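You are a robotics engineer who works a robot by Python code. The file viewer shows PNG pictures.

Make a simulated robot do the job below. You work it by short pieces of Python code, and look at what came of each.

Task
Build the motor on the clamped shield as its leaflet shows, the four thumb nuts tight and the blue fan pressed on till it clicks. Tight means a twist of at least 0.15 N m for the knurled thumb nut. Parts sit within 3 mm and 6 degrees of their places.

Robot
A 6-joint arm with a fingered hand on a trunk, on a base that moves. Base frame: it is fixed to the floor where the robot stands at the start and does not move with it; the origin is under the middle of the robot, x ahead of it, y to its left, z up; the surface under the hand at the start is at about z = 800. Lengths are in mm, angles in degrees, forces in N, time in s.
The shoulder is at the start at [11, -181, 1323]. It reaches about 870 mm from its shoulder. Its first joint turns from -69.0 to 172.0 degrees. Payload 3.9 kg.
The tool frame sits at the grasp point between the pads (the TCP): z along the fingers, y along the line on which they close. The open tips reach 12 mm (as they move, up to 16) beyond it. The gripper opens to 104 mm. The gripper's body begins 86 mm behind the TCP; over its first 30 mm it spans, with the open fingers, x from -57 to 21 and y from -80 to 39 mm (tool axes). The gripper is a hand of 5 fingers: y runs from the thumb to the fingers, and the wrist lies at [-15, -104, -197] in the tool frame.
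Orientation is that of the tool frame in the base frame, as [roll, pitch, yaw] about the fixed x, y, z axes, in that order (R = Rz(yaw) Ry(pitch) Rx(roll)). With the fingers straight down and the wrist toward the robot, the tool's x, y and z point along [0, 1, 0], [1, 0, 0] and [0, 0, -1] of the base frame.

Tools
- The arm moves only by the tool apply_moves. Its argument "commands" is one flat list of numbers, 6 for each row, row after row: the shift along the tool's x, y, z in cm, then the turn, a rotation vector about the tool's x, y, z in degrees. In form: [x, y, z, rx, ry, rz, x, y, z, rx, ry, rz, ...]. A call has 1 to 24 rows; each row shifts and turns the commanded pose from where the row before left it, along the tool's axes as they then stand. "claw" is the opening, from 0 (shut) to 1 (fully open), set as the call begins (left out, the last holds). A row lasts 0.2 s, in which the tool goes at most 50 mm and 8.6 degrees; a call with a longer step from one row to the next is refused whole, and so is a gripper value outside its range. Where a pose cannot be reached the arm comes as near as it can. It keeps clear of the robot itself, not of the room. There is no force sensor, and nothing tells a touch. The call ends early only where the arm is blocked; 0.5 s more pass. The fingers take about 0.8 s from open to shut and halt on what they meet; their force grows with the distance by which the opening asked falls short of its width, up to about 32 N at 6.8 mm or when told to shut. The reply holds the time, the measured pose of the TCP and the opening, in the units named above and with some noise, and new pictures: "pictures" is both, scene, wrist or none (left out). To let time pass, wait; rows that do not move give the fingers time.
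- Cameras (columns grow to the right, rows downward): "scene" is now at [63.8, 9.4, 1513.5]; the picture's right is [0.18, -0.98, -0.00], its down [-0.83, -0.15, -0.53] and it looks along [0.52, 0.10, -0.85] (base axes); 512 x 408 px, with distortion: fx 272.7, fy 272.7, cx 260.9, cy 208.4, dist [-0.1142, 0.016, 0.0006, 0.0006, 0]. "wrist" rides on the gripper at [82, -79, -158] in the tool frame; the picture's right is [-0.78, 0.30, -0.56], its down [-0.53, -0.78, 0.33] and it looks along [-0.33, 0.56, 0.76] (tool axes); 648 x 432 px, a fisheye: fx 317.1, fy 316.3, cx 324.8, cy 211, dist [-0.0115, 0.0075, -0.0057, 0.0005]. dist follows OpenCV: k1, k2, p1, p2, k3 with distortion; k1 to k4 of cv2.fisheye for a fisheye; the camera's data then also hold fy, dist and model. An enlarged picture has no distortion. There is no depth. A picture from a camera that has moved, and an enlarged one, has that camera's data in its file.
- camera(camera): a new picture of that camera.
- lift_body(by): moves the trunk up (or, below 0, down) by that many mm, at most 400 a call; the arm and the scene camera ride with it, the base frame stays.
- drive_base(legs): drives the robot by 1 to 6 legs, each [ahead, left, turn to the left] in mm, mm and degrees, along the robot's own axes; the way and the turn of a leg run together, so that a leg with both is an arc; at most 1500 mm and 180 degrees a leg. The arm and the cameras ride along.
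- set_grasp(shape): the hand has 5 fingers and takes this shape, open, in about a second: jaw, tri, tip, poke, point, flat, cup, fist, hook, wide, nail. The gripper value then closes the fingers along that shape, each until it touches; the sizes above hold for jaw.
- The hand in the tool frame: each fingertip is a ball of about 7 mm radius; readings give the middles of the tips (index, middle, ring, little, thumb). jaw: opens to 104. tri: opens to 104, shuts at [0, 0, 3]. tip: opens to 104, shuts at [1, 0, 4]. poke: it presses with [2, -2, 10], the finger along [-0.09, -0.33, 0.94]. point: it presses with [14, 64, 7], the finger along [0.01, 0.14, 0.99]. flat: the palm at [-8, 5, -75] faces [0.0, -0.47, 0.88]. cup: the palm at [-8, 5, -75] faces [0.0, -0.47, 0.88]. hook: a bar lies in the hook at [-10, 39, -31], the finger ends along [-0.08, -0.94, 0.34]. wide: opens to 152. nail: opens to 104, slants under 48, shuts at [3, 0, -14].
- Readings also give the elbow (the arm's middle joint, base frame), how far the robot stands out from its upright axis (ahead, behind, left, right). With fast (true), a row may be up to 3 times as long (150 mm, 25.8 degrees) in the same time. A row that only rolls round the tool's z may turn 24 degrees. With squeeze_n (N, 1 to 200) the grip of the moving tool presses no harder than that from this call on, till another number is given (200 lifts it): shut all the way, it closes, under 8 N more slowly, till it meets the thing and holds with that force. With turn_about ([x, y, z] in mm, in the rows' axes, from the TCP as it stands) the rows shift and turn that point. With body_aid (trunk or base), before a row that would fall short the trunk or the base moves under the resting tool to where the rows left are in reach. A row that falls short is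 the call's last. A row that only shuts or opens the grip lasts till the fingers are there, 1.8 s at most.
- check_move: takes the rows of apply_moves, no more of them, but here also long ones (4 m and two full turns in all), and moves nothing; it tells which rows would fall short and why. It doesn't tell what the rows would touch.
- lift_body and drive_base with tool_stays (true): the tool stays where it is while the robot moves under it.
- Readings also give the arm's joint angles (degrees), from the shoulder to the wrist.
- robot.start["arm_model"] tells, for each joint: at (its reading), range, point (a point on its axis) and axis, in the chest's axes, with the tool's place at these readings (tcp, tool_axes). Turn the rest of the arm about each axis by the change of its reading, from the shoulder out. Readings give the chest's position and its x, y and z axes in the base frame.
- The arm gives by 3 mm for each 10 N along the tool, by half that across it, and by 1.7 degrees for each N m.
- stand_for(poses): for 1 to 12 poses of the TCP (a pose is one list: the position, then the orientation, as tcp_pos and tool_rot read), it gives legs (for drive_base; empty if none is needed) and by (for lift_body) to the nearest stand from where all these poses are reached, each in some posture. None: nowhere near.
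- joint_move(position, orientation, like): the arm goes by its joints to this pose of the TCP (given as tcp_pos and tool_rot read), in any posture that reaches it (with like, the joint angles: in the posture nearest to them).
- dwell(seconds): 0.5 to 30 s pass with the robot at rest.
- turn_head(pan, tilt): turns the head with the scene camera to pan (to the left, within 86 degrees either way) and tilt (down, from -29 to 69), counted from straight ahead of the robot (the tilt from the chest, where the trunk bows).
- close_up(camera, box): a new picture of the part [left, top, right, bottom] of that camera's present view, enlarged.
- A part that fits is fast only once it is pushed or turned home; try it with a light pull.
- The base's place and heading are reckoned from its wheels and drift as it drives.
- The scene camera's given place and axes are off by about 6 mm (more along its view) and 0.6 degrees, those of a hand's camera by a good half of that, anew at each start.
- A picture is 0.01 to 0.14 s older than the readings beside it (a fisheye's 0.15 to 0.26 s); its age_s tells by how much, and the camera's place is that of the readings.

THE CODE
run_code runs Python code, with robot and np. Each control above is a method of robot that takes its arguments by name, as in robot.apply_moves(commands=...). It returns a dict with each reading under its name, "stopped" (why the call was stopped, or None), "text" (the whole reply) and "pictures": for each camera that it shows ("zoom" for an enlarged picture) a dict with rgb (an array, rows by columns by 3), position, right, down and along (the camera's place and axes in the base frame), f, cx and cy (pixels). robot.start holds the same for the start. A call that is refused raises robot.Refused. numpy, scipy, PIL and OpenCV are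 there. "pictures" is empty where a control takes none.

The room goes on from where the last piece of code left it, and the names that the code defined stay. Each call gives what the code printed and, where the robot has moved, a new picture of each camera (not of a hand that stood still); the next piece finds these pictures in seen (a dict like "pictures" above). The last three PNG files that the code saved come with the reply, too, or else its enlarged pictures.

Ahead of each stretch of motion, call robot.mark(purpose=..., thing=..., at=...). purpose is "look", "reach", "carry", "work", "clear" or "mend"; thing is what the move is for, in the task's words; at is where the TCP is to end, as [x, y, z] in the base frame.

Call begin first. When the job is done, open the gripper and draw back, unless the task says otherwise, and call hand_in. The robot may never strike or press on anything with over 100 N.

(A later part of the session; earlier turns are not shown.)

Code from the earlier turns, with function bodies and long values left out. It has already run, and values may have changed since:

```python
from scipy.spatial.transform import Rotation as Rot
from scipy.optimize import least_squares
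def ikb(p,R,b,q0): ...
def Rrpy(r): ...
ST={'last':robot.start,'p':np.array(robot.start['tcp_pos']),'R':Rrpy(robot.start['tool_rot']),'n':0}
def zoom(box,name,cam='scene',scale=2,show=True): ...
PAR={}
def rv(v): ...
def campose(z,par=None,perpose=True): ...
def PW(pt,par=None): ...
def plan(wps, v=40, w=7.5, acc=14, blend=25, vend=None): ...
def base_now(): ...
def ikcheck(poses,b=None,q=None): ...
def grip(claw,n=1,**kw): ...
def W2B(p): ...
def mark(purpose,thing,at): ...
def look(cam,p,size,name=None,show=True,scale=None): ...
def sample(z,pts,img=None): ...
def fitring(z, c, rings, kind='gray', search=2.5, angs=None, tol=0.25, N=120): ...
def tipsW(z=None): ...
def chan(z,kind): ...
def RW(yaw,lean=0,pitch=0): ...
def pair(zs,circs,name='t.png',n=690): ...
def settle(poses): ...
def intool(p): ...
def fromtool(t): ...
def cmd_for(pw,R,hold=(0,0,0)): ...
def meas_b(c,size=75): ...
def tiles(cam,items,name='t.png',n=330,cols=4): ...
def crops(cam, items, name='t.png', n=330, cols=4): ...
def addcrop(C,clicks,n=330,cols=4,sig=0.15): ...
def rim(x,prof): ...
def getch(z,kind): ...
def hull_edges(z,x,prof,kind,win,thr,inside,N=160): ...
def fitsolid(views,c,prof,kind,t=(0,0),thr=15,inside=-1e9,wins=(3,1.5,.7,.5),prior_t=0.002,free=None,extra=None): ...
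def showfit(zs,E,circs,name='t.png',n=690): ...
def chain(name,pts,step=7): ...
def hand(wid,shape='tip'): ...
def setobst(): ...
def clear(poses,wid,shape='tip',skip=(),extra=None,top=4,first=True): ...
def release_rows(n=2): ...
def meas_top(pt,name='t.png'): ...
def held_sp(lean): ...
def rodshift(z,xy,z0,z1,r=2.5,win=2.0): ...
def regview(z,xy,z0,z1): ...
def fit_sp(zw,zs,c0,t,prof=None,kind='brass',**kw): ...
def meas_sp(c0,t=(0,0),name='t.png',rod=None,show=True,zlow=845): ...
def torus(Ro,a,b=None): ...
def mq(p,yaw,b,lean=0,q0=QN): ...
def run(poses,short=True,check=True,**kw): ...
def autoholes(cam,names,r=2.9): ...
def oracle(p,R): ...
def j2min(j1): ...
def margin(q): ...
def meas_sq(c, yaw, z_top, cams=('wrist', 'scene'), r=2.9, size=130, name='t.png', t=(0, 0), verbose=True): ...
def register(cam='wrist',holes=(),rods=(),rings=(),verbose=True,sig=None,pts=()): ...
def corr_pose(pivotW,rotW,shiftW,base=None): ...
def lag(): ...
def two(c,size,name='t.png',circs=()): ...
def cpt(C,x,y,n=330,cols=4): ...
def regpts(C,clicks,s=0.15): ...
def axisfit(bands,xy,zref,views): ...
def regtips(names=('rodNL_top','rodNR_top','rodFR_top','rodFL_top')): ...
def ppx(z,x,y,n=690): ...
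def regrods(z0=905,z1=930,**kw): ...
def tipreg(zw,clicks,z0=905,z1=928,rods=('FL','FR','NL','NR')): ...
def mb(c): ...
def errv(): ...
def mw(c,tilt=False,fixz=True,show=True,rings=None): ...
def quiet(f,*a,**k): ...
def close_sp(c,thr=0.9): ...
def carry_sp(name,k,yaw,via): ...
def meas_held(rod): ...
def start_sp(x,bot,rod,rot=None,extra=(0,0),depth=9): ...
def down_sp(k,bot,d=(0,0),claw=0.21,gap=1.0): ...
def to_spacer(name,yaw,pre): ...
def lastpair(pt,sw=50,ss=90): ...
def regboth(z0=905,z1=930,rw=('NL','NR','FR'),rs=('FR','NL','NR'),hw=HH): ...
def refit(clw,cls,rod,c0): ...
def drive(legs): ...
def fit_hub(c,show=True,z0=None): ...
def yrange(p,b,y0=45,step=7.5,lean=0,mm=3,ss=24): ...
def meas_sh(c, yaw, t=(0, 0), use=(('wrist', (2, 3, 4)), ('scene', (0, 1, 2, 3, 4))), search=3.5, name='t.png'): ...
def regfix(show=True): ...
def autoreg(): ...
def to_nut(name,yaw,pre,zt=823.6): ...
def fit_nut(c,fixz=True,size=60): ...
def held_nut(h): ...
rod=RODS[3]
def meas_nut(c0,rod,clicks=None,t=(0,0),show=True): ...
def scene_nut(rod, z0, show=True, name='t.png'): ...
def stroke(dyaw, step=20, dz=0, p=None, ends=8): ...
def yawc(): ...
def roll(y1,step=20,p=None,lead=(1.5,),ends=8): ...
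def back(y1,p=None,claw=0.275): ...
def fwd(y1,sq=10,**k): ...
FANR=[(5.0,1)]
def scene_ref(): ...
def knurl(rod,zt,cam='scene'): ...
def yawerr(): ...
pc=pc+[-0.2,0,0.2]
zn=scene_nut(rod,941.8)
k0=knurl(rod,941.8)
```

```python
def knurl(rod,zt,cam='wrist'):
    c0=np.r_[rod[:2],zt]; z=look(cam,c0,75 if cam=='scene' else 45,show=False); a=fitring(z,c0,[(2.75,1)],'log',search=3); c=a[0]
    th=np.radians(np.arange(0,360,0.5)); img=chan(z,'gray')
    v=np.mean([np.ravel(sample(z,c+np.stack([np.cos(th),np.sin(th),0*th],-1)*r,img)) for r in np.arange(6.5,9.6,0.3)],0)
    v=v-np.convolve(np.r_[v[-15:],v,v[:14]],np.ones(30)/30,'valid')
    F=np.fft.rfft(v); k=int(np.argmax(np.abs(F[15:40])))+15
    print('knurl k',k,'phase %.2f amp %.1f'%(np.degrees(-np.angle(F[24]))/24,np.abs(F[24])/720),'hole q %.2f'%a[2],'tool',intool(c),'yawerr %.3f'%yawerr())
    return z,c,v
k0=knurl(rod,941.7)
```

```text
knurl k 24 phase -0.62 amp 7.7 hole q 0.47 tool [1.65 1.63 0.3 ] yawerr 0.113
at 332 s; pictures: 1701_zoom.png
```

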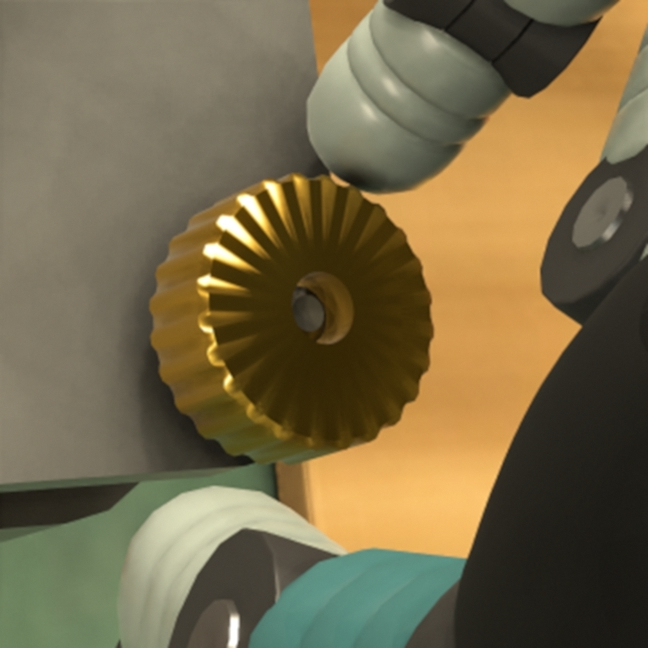

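```python
d=ST['Rm']@np.array([1.0,1.2,0.5]); p=ST['p']+d
run([(p,ST['R']),(p,ST['R']),(p,ST['R'])],claw=0,squeeze_n=28,check=False); k1=knurl(rod,941.7); T1=np.array(ST['last']['fingertips'])[[0,4]]
R0_=ST['R']; run([(p,R0_@rv([0,0,a])) for a in(4,8,12,12,12)]); k2=knurl(rod,941.7); T2=np.array(ST['last']['fingertips'])[[0,4]]
pair([k1[0],k2[0]],[])
```

```text
n 169 t 333.5 tcp [416.75  36.94 940.5 ] ylp [-29.96  -0.13  -0.01] err [-0.68  0.28 -0.7 ] rd [-2.03  0.23 -0.99] [-0.12  0.05  0.05] w 15.3 i [1.6, 14.2, 4.1] t [0.0, -15.4, 1.6] stop None
knurl k 23 phase 1.09 amp 1.6 hole q 0.26 tool [ 0.71 -4.73 -1.21] yawerr 0.075
n 170 t 334.8 tcp [417.14  37.91 940.58] ylp [-41.78  -0.02   0.04] err [-0.29  1.24 -0.62] rd [ 0.57  0.93 -0.99] [0.01 0.05 0.22] w 14.5 i [1.6, 14.2, 4.1] t [-2.6, -15.2, 1.6] stop None
knurl k 18 phase 1.14 amp 1.1 hole q 0.27 tool [-0.2  -4.57 -1.12] yawerr 0.213
at 335 s; pictures: scene, wrist, t.png
```

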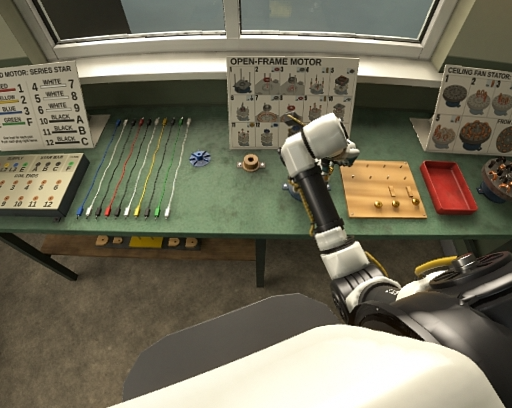

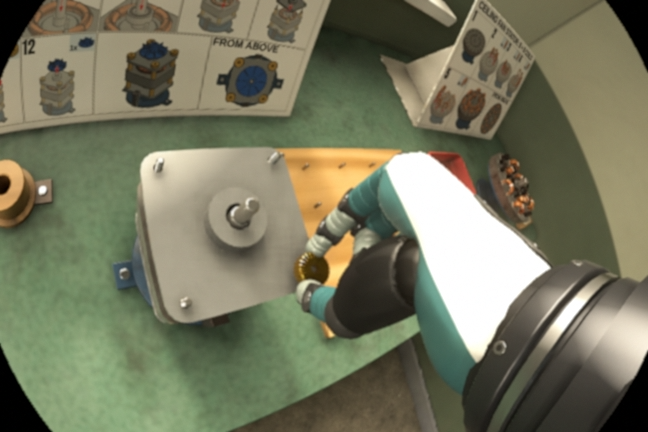

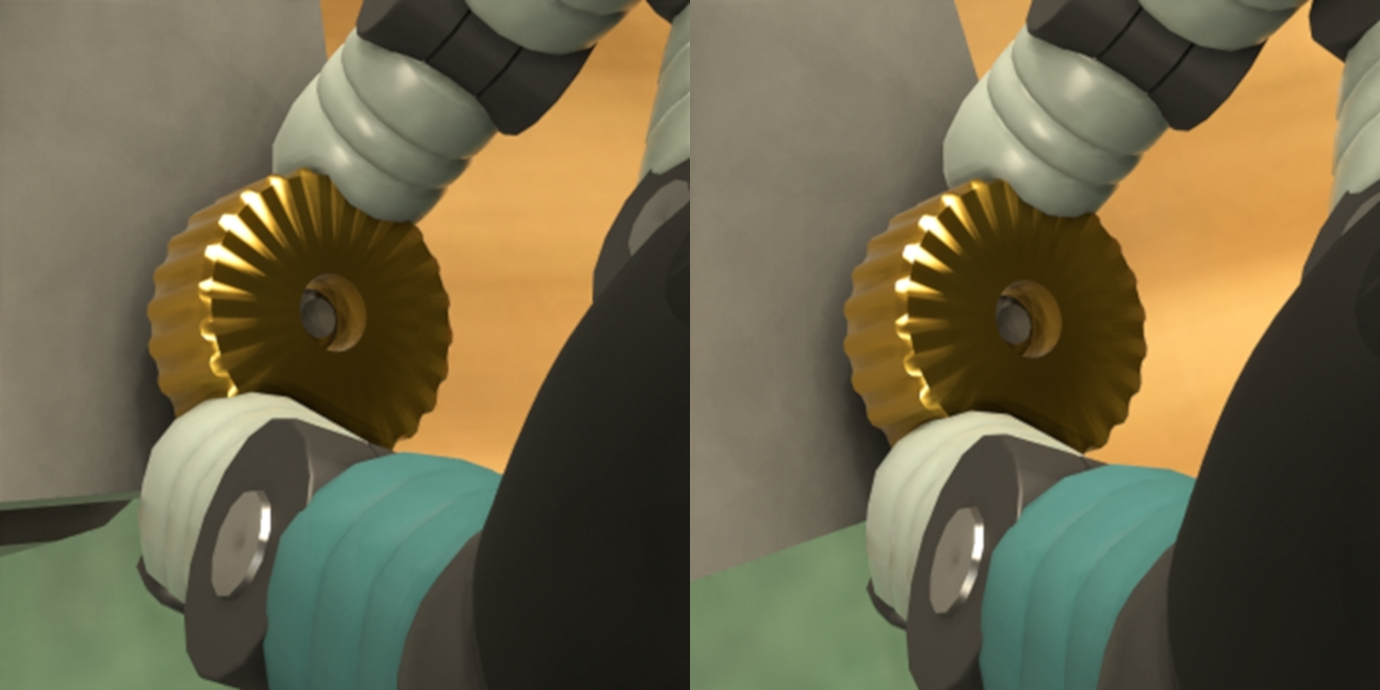

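```python
def kphase(z,c,zt=None):
    th=np.radians(np.arange(0,360,0.5)); img=chan(z,'gray'); D=np.stack([np.cos(th),np.sin(th),0*th],-1)
    def amp(cc):
        v=np.mean([np.ravel(sample(z,cc+D*r,img)) for r in np.arange(5.5,9.6,0.5)],0); v=np.log(v+8)
        v=v-np.convolve(np.r_[v[-15:],v,v[:14]],np.ones(30)/30,'valid'); return np.fft.rfft(v)[24]/720
    from scipy.optimize import minimize
    s=minimize(lambda d:-abs(amp(c+[d[0],d[1],0])),[0,0],method='Nelder-Mead',options=dict(initial_simplex=[[0,0],[.3,0],[0,.3]],xatol=.01)); cc=c+[*s.x,0]; F=amp(cc)
    return round(float(np.degrees(-np.angle(F))/24),2),round(float(abs(F)),3),s.x.round(2)
def onz_(z,x,y,zt): o,d=ppx(z,x,y); return o+d*(zt-o[2])/d[2]
for z,xy in((k0[0],(322*690/648,307*690/648)),(k1[0],(333,312)),(k2[0],(338,319))):
    c=onz_(z,*xy,941.7); a=fitring(z,c,[(2.75,0)],'log',search=0.4) if False else None
    print(c,kphase(z,c))
```

```text
[418.4   35.51 941.7 ] (4.06, 0.093, array([0.17, 0.05]))
[419.48  36.17 941.7 ] (4.91, 0.077, array([0.31, 0.09]))
[419.06  35.49 941.7 ] (4.78, 0.057, array([0.33, 0.05]))
at 335 s; pictures: none, as the robot has not moved
```

```python
def ye(): return np.degrees(Rot.from_matrix(ST['Rm']@ST['R'].T).as_rotvec())[2], np.degrees(Rot.from_matrix(Rrpy(ST['last']['tool_rot'])@ST['R'].T).as_rotvec())[2]
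def kview(rod,zt):
    c0=np.r_[rod[:2],zt]; z=look('wrist',c0,45,show=False); best=None
    th=np.radians(np.arange(0,360,1.)); D=np.stack([np.cos(th),np.sin(th),0*th],-1); img=chan(z,'gray'); rr=np.arange(5,9.6,0.9)
    for dx in np.arange(-3,3.01,0.3):
        for dy in np.arange(-3,3.01,0.3):
            v=np.log(np.asarray(sample(z,c0+[dx,dy,0]+D[None]*rr[:,None,None],img)).mean(0)+8); a=abs(np.fft.rfft(v)[24])
            if best is None or a>best[0]: best=(a,c0+[dx,dy,0])
    ph=kphase(z,best[1]); c=best[1]+[*ph[2],0]; print('knurl',ph[:2],'nut in tool',intool(c),'ye',np.round(ye(),3)); return z,c,ph[0]
a0=ye(); p=ST['p']; R0_=ST['R']; run([(p,R0_@rv([0,0,a])) for a in(4,8,8,8)]); k3=kview(rod,941.7); a1=ye(); print(ST['last']['fingertips'],ST['last']['joint angles'])
```

```text
n 171 t 335.6 tcp [416.71  37.57 941.78] ylp [-49.67  -0.03   0.18] err [-0.72  0.91  0.59] rd [ 0.97  1.13 -0.79] [0.12 0.13 0.33] w 14.5 i [2.6, 13.2, 4.4] t [-4.3, -15.4, 2.4] stop None
knurl (2.81, 0.049) nut in tool [-1.25  1.05  0.08] ye [0.33 0.3 ]
[[2.6, 13.2, 4.4], [-7.9, -2.4, -59.4], [-24.9, -4.4, -65.6], [-37.8, -5.4, -70.9], [-4.3, -15.4, 2.4]] [14.3, 9.4, 0.0, 99.4, -25.8, -99.0, 62.8]
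at 336 s; pictures: scene, wrist, 1713_zoom.png
```

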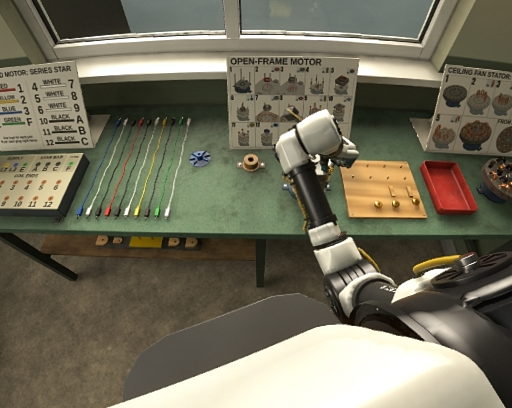

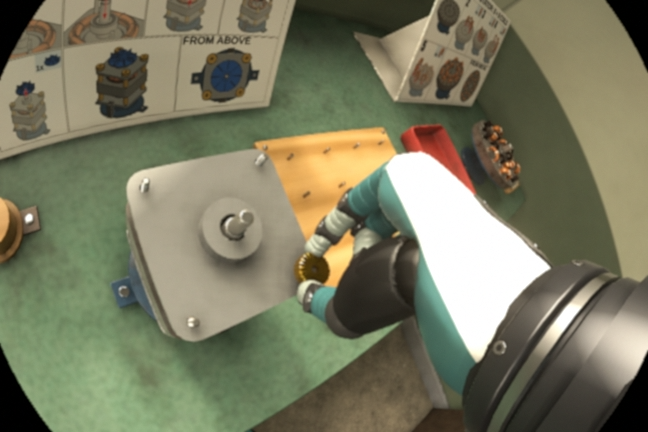

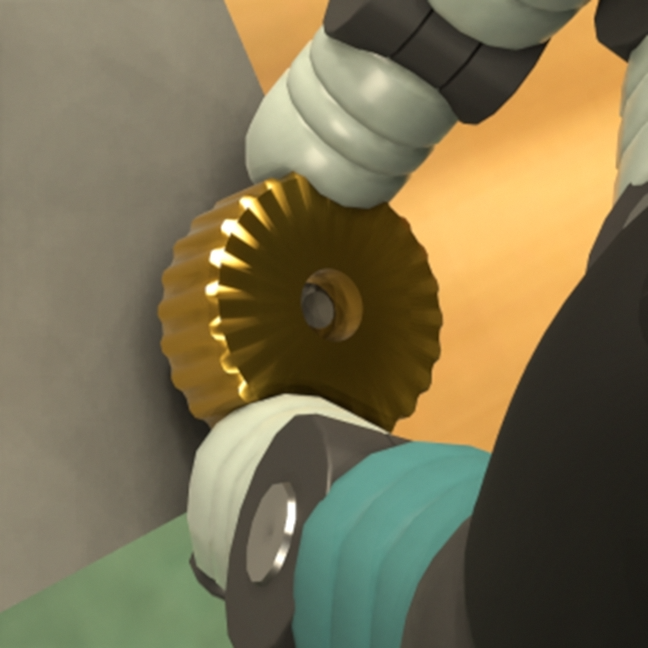

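```python
p=ST['p']; R0_=ST['R']; run([(p,R0_@rv([0,0,a])) for a in(4,8,8,8)]); k4=kview(rod,941.7); print(ST['last']['fingertips'])
```

```text
n 172 t 336.9 tcp [423.67  33.88 941.12] ylp [-58.18   0.12  -0.44] err [ 6.24 -2.78 -0.08] rd [ 6.17 -1.87 -0.09] [-0.31 -0.34 -0.17] w 9.3 i [0.7, 8.0, 2.3] t [10.6, 11.9, -8.2] stop None
knurl (2.32, 0.019) nut in tool [-2.85 -7.34 -0.65] ye [-0.17 -0.2 ]
[[0.7, 8.0, 2.3], [-7.9, -3.0, -58.8], [-24.9, -4.4, -65.6], [-37.8, -5.4, -70.9], [10.6, 11.9, -8.2]]
at 337 s; pictures: scene, wrist, 1718_zoom.png
```

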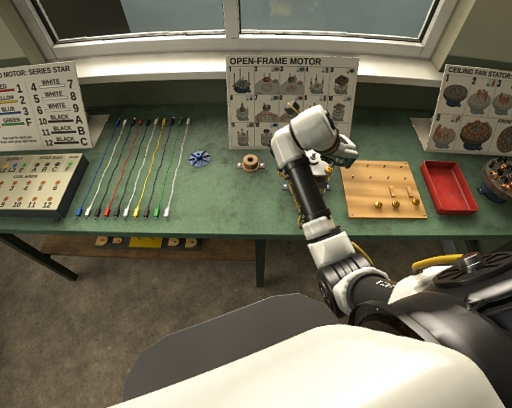

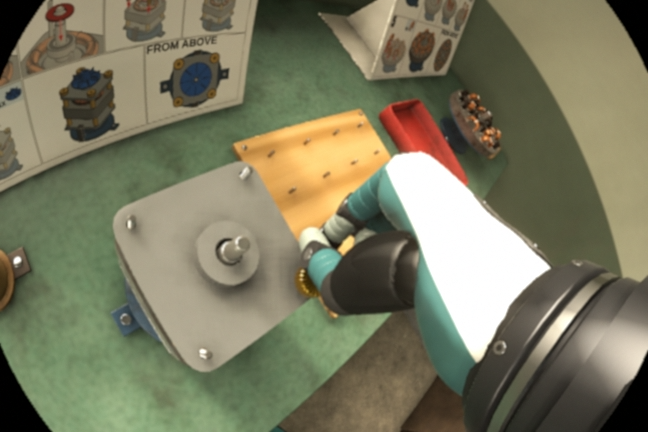

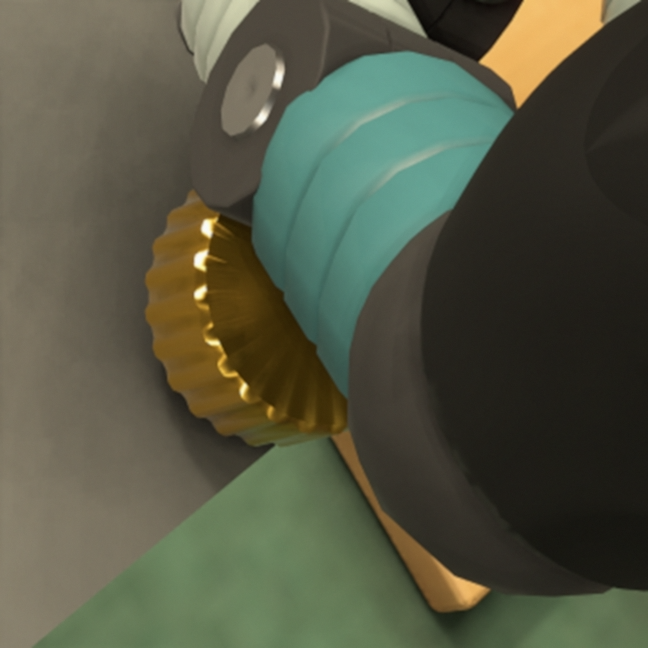

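```python
mark('mend','knurled thumb nut',pc)
grip(0.30); print(ye())
PT=np.array([0.3,-0.3,3.0])
def tight_pose(rod,yaw,pitch=-6,z=936.8,extra=(0,0,0)):
    R=RW(yaw,0,pitch); return cmd_for(np.r_[rod[:2],z],R,PT)+np.asarray(extra,float),R
pt_,Rt_=tight_pose(rod,55,extra=(0.4,-0.2,0.2))
ps=roll(25,p=ST['p']+[0,0,1],lead=()); sv=(ST['p'],ST['R']); ST['p'],ST['R']=ps[-1]; ps2=settle(plan([(pt_,Rt_)],v=40,w=8,acc=40,vend=25)); ST['p'],ST['R']=sv
ps=ps+ps2; print(ikcheck(ps),len(ps)); clear(ps,31,'tip',skip=('rodNR','topplate'))
run(ps)
k5=kview(rod,941.6); print(tipsW()[[0,4]]); scene_nut(rod,941.6)
```

```text
n 173 t 339.2 tcp [416.64  36.75 940.02] ylp [-58.07  -0.19   0.11] err [-0.79  0.08 -1.17] rd [ 0.57 -0.57 -0.69] [-0.01  0.22 -0.07] w 30.4 i [-0.5, 22.6, 3.7] t [-0.3, -23.8, 2.6] stop None
(np.float64(-0.0685888910050971), np.float64(0.003434821394349977))
Traceback (most recent call last):
  File "code21", line 35, in ikcheck
    q2,e,s=ikb(p,R,b,q); dq=max(dq,np.abs(q2-q).max()); q=q2; m=min(m,margin(q));sm=min(sm,s);em=max(em,e)
           ~~~^^^^^^^^^
  File "code12", line 23, in ikb
    return ikc(CH_R.T@(Rz.T@(np.array(p,float)-np.array([b[0],b[1],b[3]]))-CH_p),CH_R.T@Rz.T@R,q0)
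  File "code12", line 16, in ikc
    a,b,J,_=fkj(q); e=np.r_[p-a,200*cv2.Rodrigues(R@b.T)[0].ravel()]; n=np.linalg.norm(e)
            ~~~^^^
  File "code12", line 8, in fkj
    ps.append(R@PT[i]+t);axs.append(R@AXn[i])
              ~^~~~~~
ValueError: matmul: Input operand 1 does not have enough dimensions (has 0, gufunc core with signature (n?,k),(k,m?)->(n?,m?) requires 1)
at 339 s; pictures: scene, wrist
```

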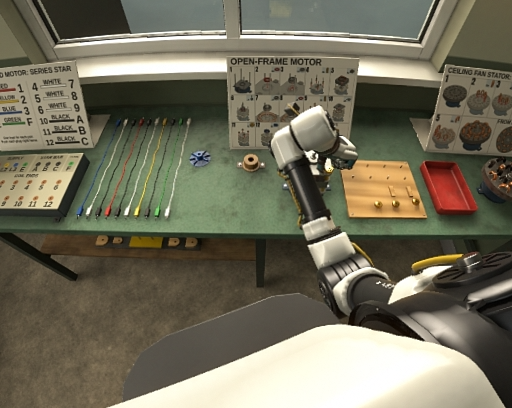

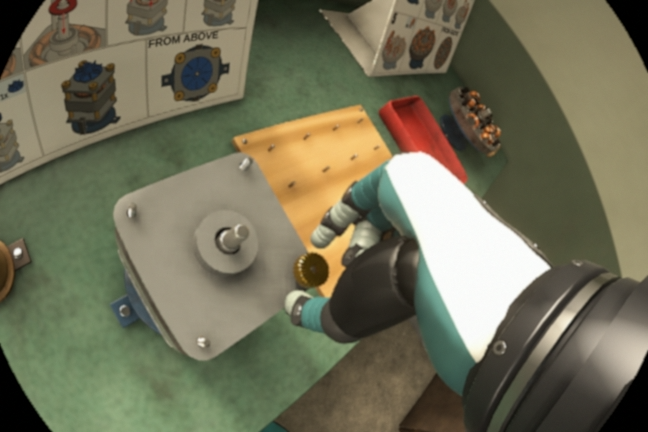

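```python
am=robot.start['arm_model']
PTI=np.array([0.3,-0.3,3.0]); PT=np.array(am['point'],float)
print(ikb(ST['p'],ST['R'],base_now(),np.array(ST['last']['joint angles'])),ST['last']['joint angles'])
def tight_pose(rod,yaw,pitch=-6,z=936.8,extra=(0,0,0)):
    R=RW(yaw,0,pitch); return cmd_for(np.r_[rod[:2],z],R,PTI)+np.asarray(extra,float),R
print(ikcheck(ps),len(ps)); cl=clear(ps,31,'tip',skip=('rodNR','topplate')); assert cl>1
run(ps)
k5=kview(rod,941.6); print(tipsW()[[0,4]]); scene_nut(rod,941.6)
```

```text
(array([  16.09,   10.09,    0.  ,   96.  ,  -27.01, -102.15,   69.78]), np.float64(9.873630545092638e-05), np.float64(100.10268641056699)) [16.8, 8.1, 0.0, 95.6, -29.2, -102.3, 69.1]
{'margin': np.float64(15.9), 'sing': 60, 'err': np.float64(0.0), 'dq': np.float64(15.8), 'q': array([ -4.,  56.,   0., 106.,  72., -55., -25.])} 13
clear [('hub', (3.6, 'index', 0.54)), ('shaft', (6.7, 'index', 0.54)), ('stack', (34.1, 'index', 0.38)), ('rodFR', (36.4, 'index', 0.23))]
n 174 t 342.0 tcp [416.52  35.33 940.33] ylp [54.86 -0.01 -5.98] err [ 0.39 -0.88  0.11] rd [ 0.77 -1.71  0.59] [-0.03  0.   -0.09] w 30.4 i [-0.5, 22.6, 3.7] t [-0.3, -23.8, 2.6] stop None
knurl (3.84, 0.058) nut in tool [ 0.38  2.39 -1.03] ye [-0.09 -0.06]
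[[432.48  51.47 939.48]
 [405.75  13.72 935.73]]
nut top z 941.78 side 0.17 r 2.79 q 0.72
at 342 s; pictures: scene, wrist, t.png
```

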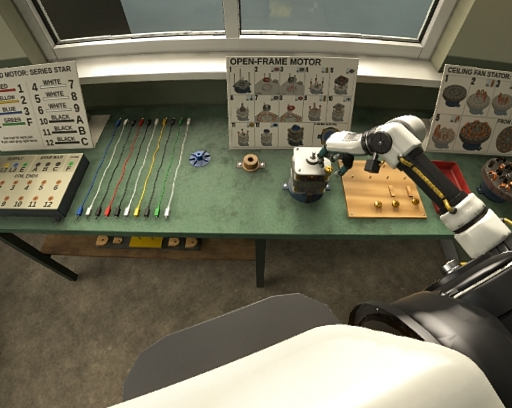

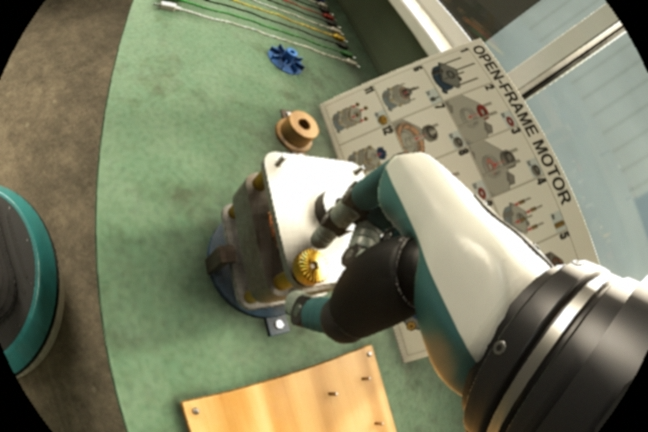

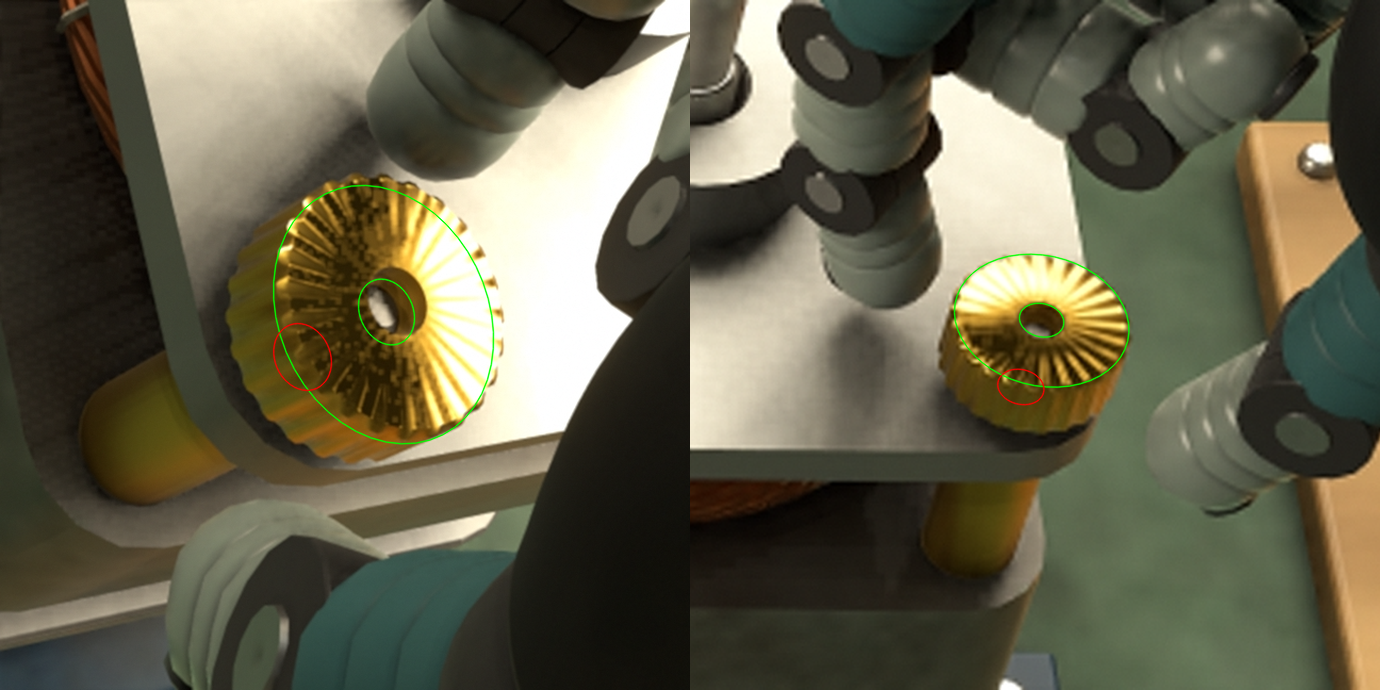

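```python
def sphase(rod,zt=941.7):
    PAR['p:scene:%d'%ST['n']]=PAR['p:scene:134'].copy(); c0=np.r_[rod[:2],zt]; z=look('scene',c0,70,show=False); c=fitring(z,c0,[(2.75,1)],'log',search=1.2)[0]; ph=kphase(z,c); print('scene knurl',ph); return ph[0]
def twist(rod,deg,rows=3,shift=(0,0,0),still=2):
    c=W2B(np.r_[rod[:2],937])-errv(); p0,R0_=ST['p'],ST['R']; out=[]
    for i in range(1,rows+1):
        Q=rv([0,0,-deg*i/rows]); out.append((c+Q@(p0-c)+R0_@np.asarray(shift,float)*i/rows,Q@R0_))
    return out+[out[-1]]*still
s0=sphase(rod)
mark('work','knurled thumb nut',ST['p'])
p=ST['p']+ST['R']@np.array([0,1.4,0])+[0,0,-0.9]
run([(p,ST['R'])]*2,claw=0,squeeze_n=22,check=False); y0=ye(); print(tipsW()[[0,4]]); s1=sphase(rod)
```

```text
scene knurl (-6.63, 0.104, array([ 0.25, -0.2 ]))
n 175 t 342.9 tcp [416.24  36.28 939.93] ylp [54.88  0.09 -6.01] err [-0.69 -1.07  0.47] rd [-1.23 -0.95 -0.66] [ 0.05  0.07 -0.08] w 15.0 i [0.3, 15.2, 4.3] t [0.0, -17.3, 2.8] stop None
[[426.43  47.86 936.11]
 [408.02  21.1  934.21]]
scene knurl (-6.41, 0.105, array([ 0.24, -0.22]))
at 343 s; pictures: scene, wrist, 1731_zoom.png, 1735_zoom.png
```

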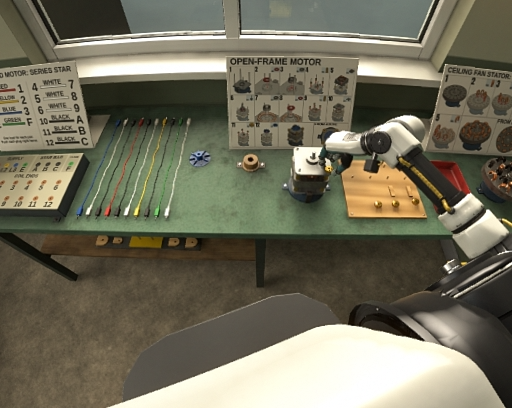

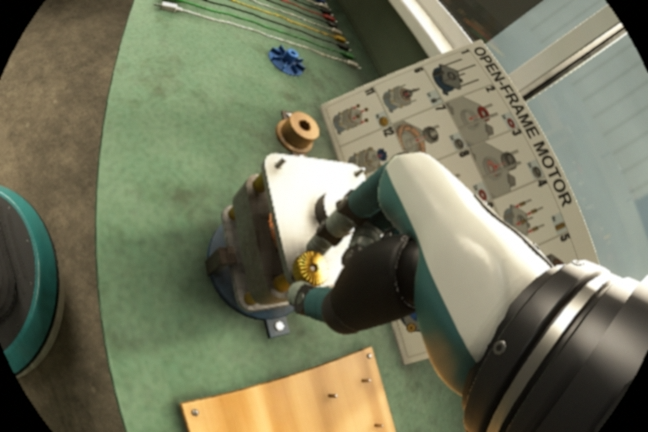

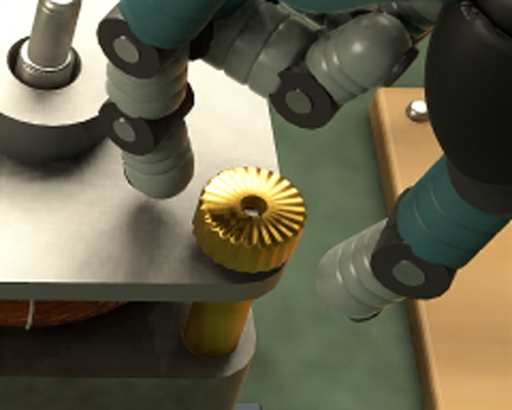

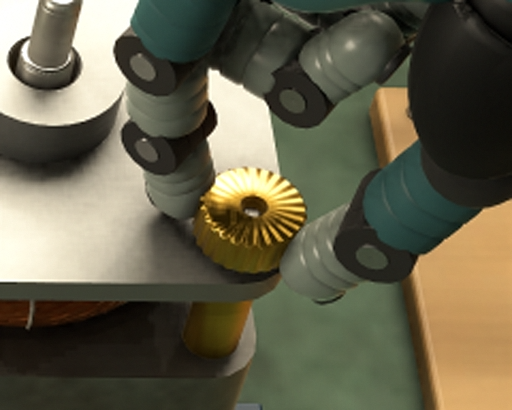

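```python
run(twist(rod,24,3,shift=(-0.7,0,-0.5))); y1=ye(); print(y0,y1,ST['last']['fingertips']); s2=sphase(rod); k6=kview(rod,941.6)
```

```text
n 176 t 344.4 tcp [417.1   35.08 938.69] ylp [31.05  0.11 -6.  ] err [-0.24 -1.74 -1.27] rd [ 0.25 -1.82 -1.16] [0.1  0.05 0.1 ] w 12.8 i [1.5, 14.4, 4.4] t [-2.7, -15.2, 3.0] stop None
(np.float64(-0.07651793311882818), np.float64(-0.05656516075895139)) (np.float64(0.0956714387383028), np.float64(0.14343478847144672)) [[1.5, 14.4, 4.4], [-7.7, -2.4, -59.2], [-25.1, -3.6, -66.2], [-36.6, -4.1, -70.4], [-2.7, -15.2, 3.0]]
scene knurl (-3.73, 0.114, array([-0.25,  0.13]))
knurl (-5.74, 0.062) nut in tool [ 2.01  0.35 -2.89] ye [0.1  0.14]
at 344 s; pictures: scene, wrist, 1741_zoom.png, 1742_zoom.png
```

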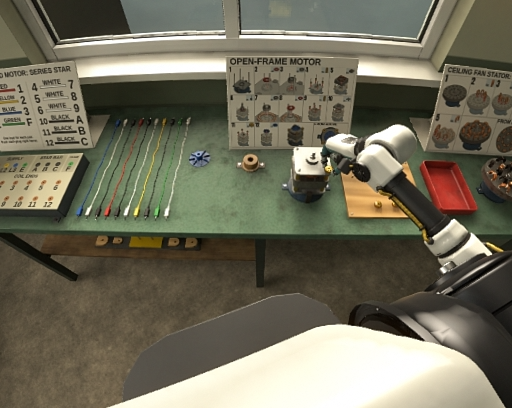

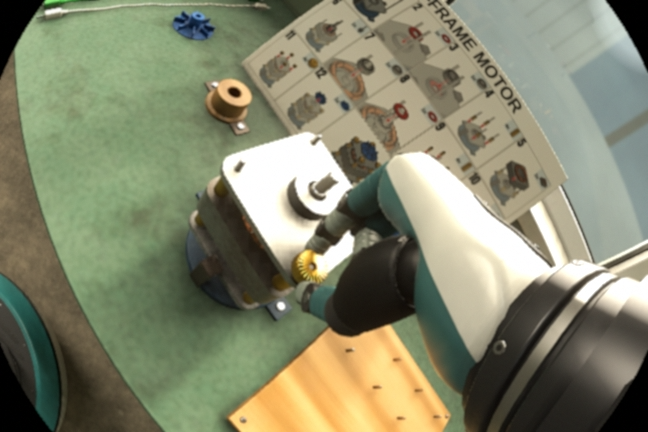

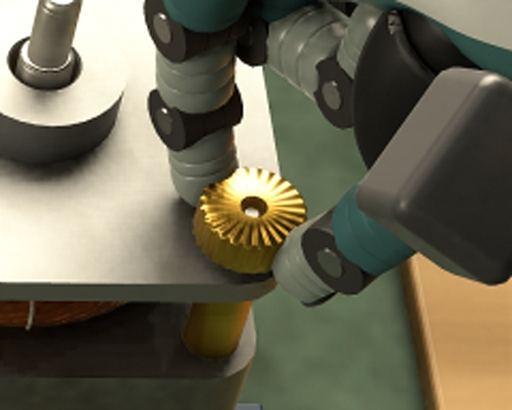

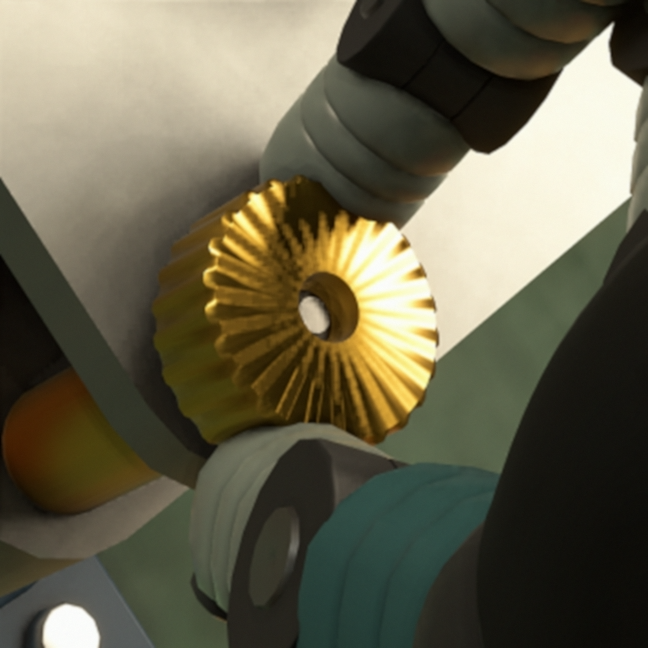

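```python
run(twist(rod,20,3,shift=(-0.3,0,-1.0))); y2=ye(); print(y2,ST['last']['fingertips']); k7=kview(rod,941.6)
try: s3=sphase(rod)
except Exception as e: print(e)
```

```text
n 177 t 345.8 tcp [416.18  33.74 940.16] ylp [10.79 -0.   -5.76] err [-0.6  -2.29 -0.8 ] rd [ 0.82 -2.63 -0.75] [-0.05  0.23 -0.17] w 12.8 i [-0.9, 13.4, 3.8] t [-1.9, -14.0, 2.2] stop None
(np.float64(-0.16576493222683342), np.float64(-0.15639044347412298)) [[-0.9, 13.4, 3.8], [-7.7, -2.4, -59.2], [-25.1, -3.6, -66.2], [-36.6, -4.1, -70.4], [-1.9, -14.0, 2.2]]
knurl (-4.38, 0.115) nut in tool [ 3.94  0.81 -1.37] ye [-0.17 -0.16]
scene knurl (4.0, 0.091, array([ 0.4 , -0.25]))
at 346 s; pictures: scene, wrist, 1747_zoom.png, 1749_zoom.png
```

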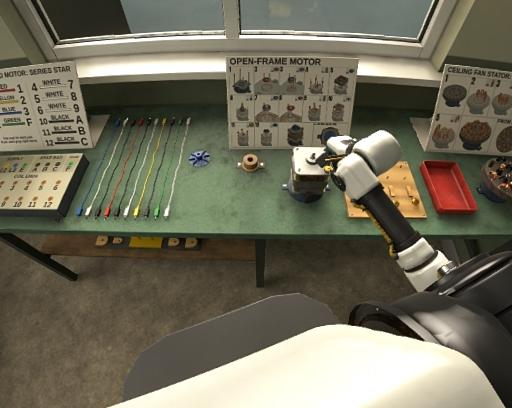

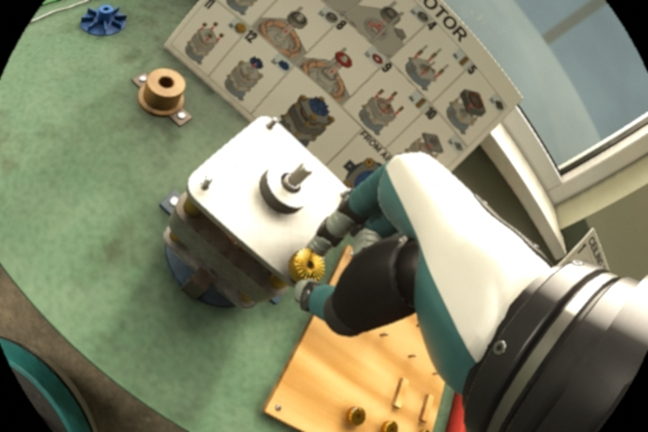

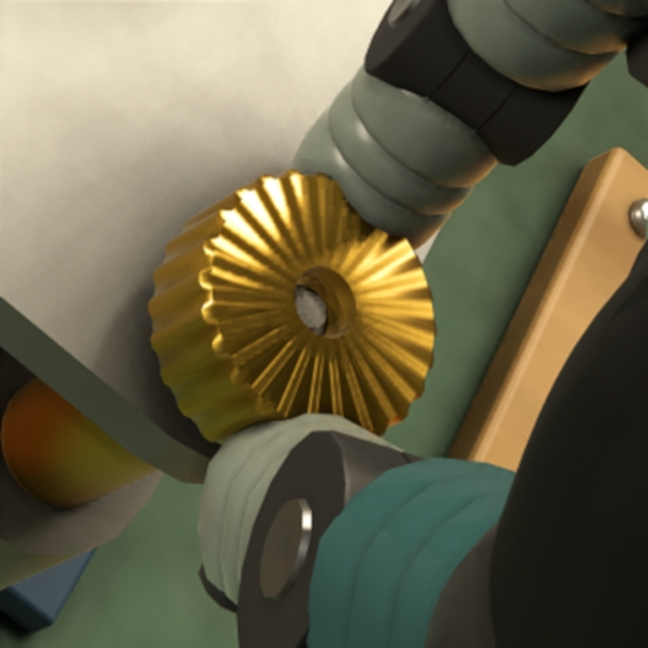

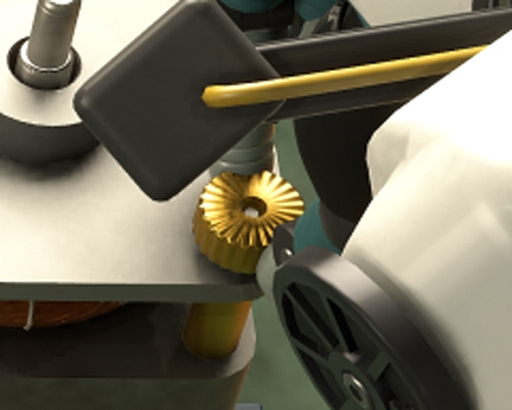

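```python
def fview():
    z=zoom([270,215,370,335],'fv%d'%ST['n'],'wrist',1,False); FV[ST['n']]=z; return z
FV={}
za=fview(); grip(0.29); print(y2,ye()); zb=fview(); k8=kview(rod,941.6); s4=sphase(rod); scene_nut(rod,941.6,show=False); print(scene_ref())
pair([za,zb],[])
```

```text
n 178 t 348.0 tcp [415.17  35.97 939.86] ylp [10.7   0.26 -5.8 ] err [-1.61 -0.06 -1.1 ] rd [-0.58 -0.43 -0.05] [ 0.22  0.24 -0.26] w 31.6 i [0.3, 22.7, 3.5] t [-0.2, -23.5, 2.3] stop None
(np.float64(-0.16576493222683342), np.float64(-0.15639044347412298)) (np.float64(-0.2552202812602229), np.float64(-0.2560407296728346))
knurl (2.87, 0.112) nut in tool [ 1.4   1.36 -1.61] ye [-0.26 -0.26]
scene knurl (4.28, 0.118, array([ 0.38, -0.31]))
nut top z 941.72 side 0.19 r 2.80 q 0.77
(array([574.32, 433.44, 825.05]), array([4.69]), 0.9083333333333333)
at 348 s; pictures: scene, wrist, t.png
```

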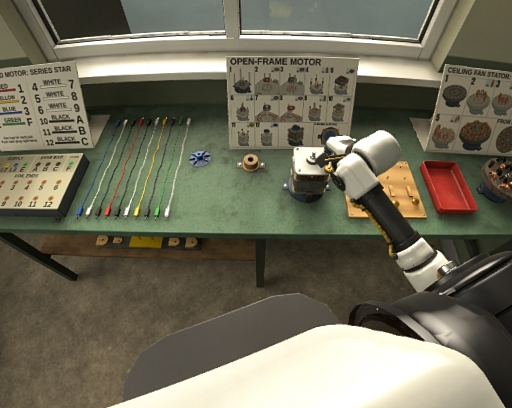

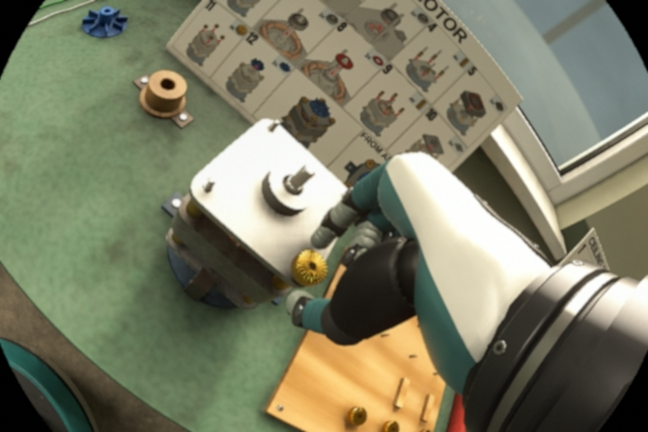

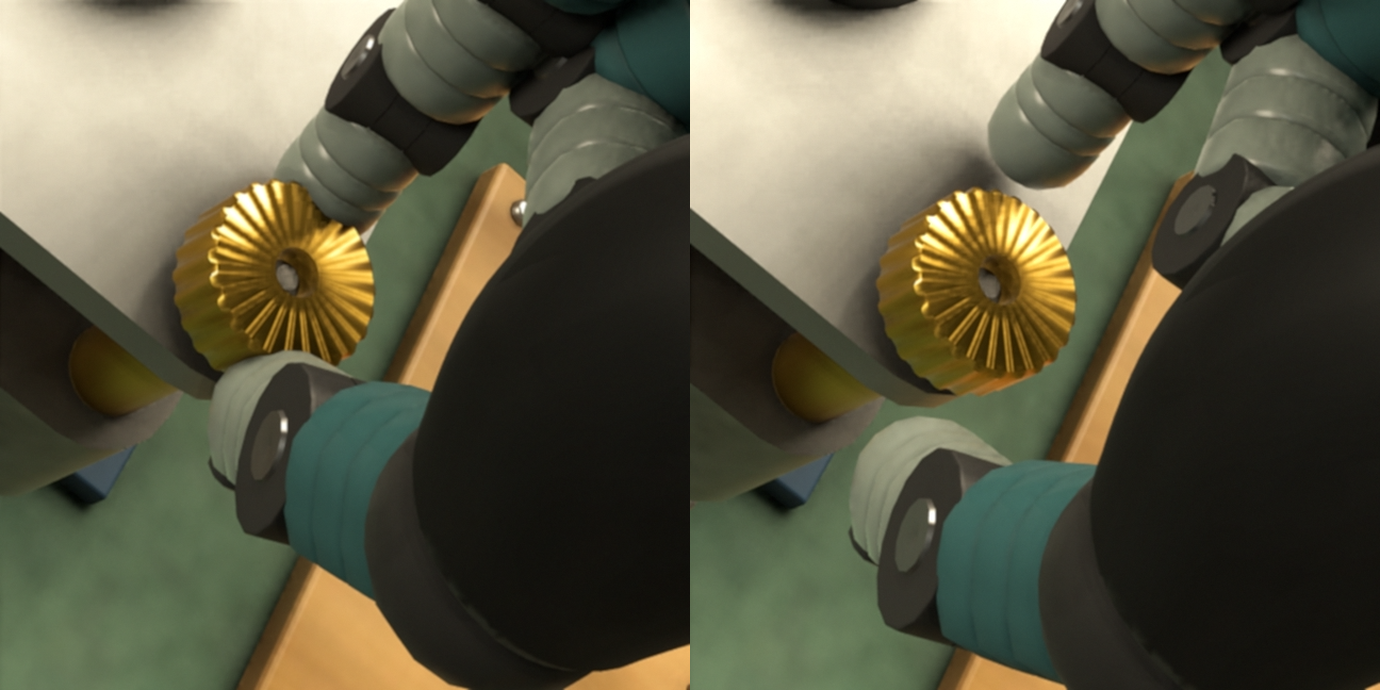

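```python
pt_,Rt_=tight_pose(rod,95,z=937.5,extra=(0.6,0.2,0.3))
c=W2B(np.r_[rod[:2],937]); ps=twist(rod,yawc()-95,int(np.ceil((95-yawc())/8.5)),still=0)
dp=pt_-ps[-1][0]; ps=[(p+dp*min(1,(i+1)/3),R) for i,(p,R) in enumerate(ps)]; ps=ps+[ps[-1]]*2; print(dp,ikcheck(ps)); cl=clear(ps,30,'tip',skip=('rodNR','topplate')); assert cl>1
run(ps); k=kview(rod,941.6); print(tipsW()[[0,4]]); s0=sphase(rod)
```

```text
[-1.2   0.06  0.06] {'margin': np.float64(22.4), 'sing': 59, 'err': np.float64(0.0), 'dq': np.float64(13.3), 'q': array([ 20.,  45.,   0.,  83.,  86., -93., -72.])}
clear [('hub', (5.6, 'index', 0.25)), ('shaft', (9.8, 'index', 0.25)), ('stack', (35.2, 'index', 0.0)), ('rodNL', (40.2, 'index', 0.67))]
n 179 t 351.3 tcp [416.18  37.42 940.94] ylp [94.99  0.37 -6.01] err [-0.22  0.62 -0.08] rd [ 0.01 -0.21  0.09] [-0.02  0.37 -0.01] w 31.6 i [0.3, 22.7, 3.5] t [-0.2, -23.5, 2.3] stop None
knurl (-0.88, 0.12) nut in tool [ 0.24 -0.3  -0.7 ] ye [-0.01  0.  ]
[[416.12  57.97 939.95]
 [420.65  12.11 936.4 ]]
scene knurl (7.3, 0.132, array([-0.12, -0.06]))
at 351 s; pictures: scene, wrist, 1764_zoom.png, 1766_zoom.png
```

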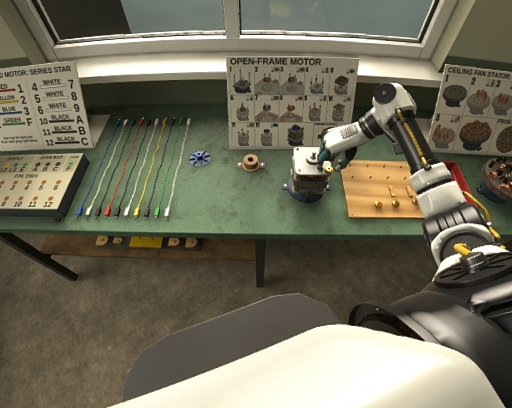

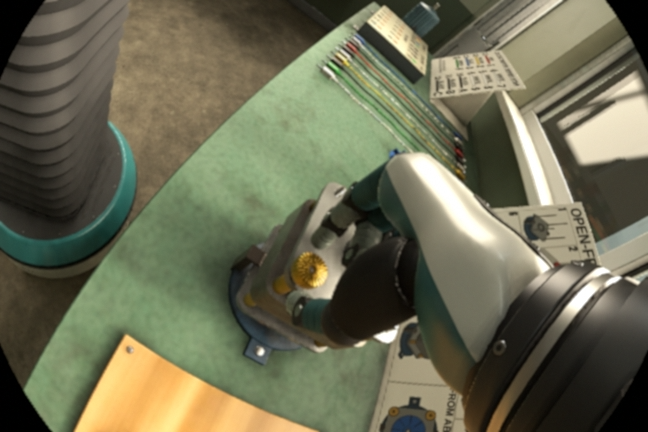

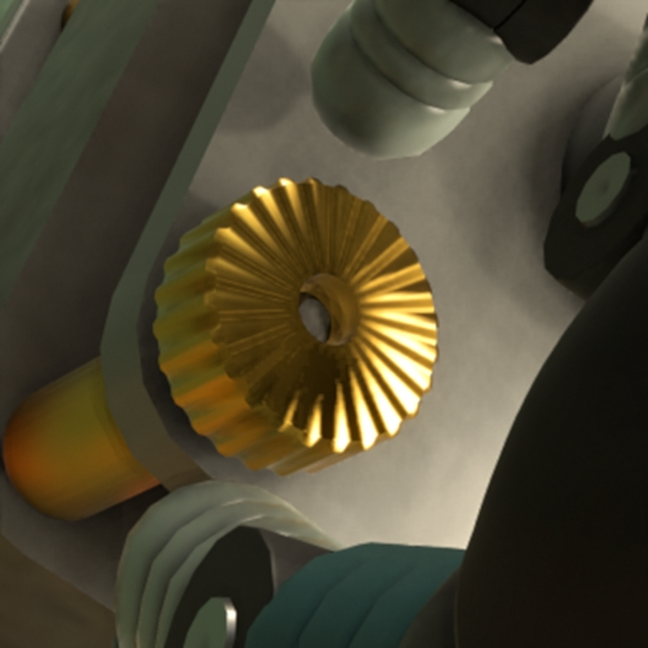

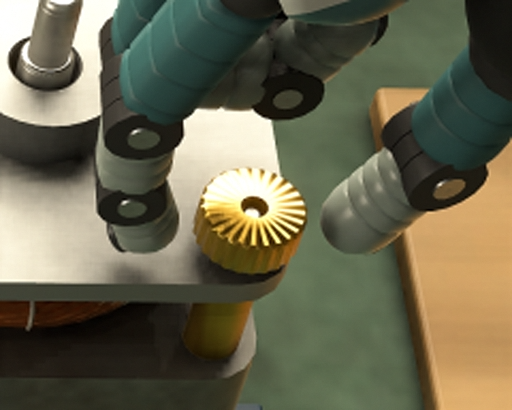

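```python
def rimphase(rod,zt=941.6,cam='wrist'):
    # angle of the knurl teeth from the nut's far outline
    c0=np.r_[rod[:2],zt]; z=look(cam,c0,45 if cam=='wrist' else 70,show=False); o=campose(z)[0]; az=np.arctan2(*(c0-o)[1::-1]); img=getch(z,'brass')
    th=az+np.radians(np.arange(-80,80,0.75)); D=np.stack([np.cos(th),np.sin(th),0*th],-1); rr=np.arange(7.5,14.5,0.05)
    V=np.asarray(sample(z,c0-[0,0,.3]+D[None]*rr[:,None,None],img)); G=V[:-6]-V[6:]; j=G.argmax(0); r=rr[j+3]; w=np.minimum(G.max(0),np.percentile(G.max(0),50))
    A=np.stack([1+0*th,np.cos(th),np.sin(th),np.cos(2*th),np.cos(24*th),np.sin(24*th)],-1)
    s=least_squares(lambda x:(A@x-r)*w/w.max(),np.r_[np.median(r),np.zeros(5)],loss='cauchy',f_scale=.15).x
    return round(float(np.degrees(np.arctan2(s[5],s[4]))/24),2),round(float(np.hypot(s[4],s[5])),2)
print(rimphase(rod),rimphase(rod,cam='scene'))
p=ST['p']+[0,0,-0.5]; run([(p,ST['R'])]*2,claw=0,squeeze_n=16,check=False); za=fview(); y0=ye(); print(rimphase(rod),rimphase(rod,cam='scene'))
run(twist(rod,33,4)); zb=fview(); y1=ye(); k=kview(rod,941.6); print(rimphase(rod),rimphase(rod,cam='scene'))
pair([za,zb],[])
```

```text
(0.58, 0.12) (-6.1, 0.11)
n 180 t 352.8 tcp [415.8   37.55 939.91] ylp [95.01  0.35 -6.09] err [-0.59  0.74 -0.61] rd [-0.19 -0.01  0.39] [0.05 0.35 0.01] w 14.9 i [-0.3, 14.2, 4.0] t [-0.4, -17.4, 2.7] stop None
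(0.95, 0.08) (-6.33, 0.16)
n 181 t 354.2 tcp [415.03  38.66 940.39] ylp [62.54  0.16 -5.97] err [-1.63  2.12 -0.13] rd [-1.86  1.05  1.09] [0.04 0.15 0.54] w 14.1 i [1.2, 13.4, 4.3] t [-4.1, -16.0, 2.0] stop None
knurl (-3.8, 0.048) nut in tool [-2.55  0.14 -1.21] ye [0.54 0.3 ]
(5.37, 0.16) (-7.23, 0.12)
at 354 s; pictures: scene, wrist, t.png
```

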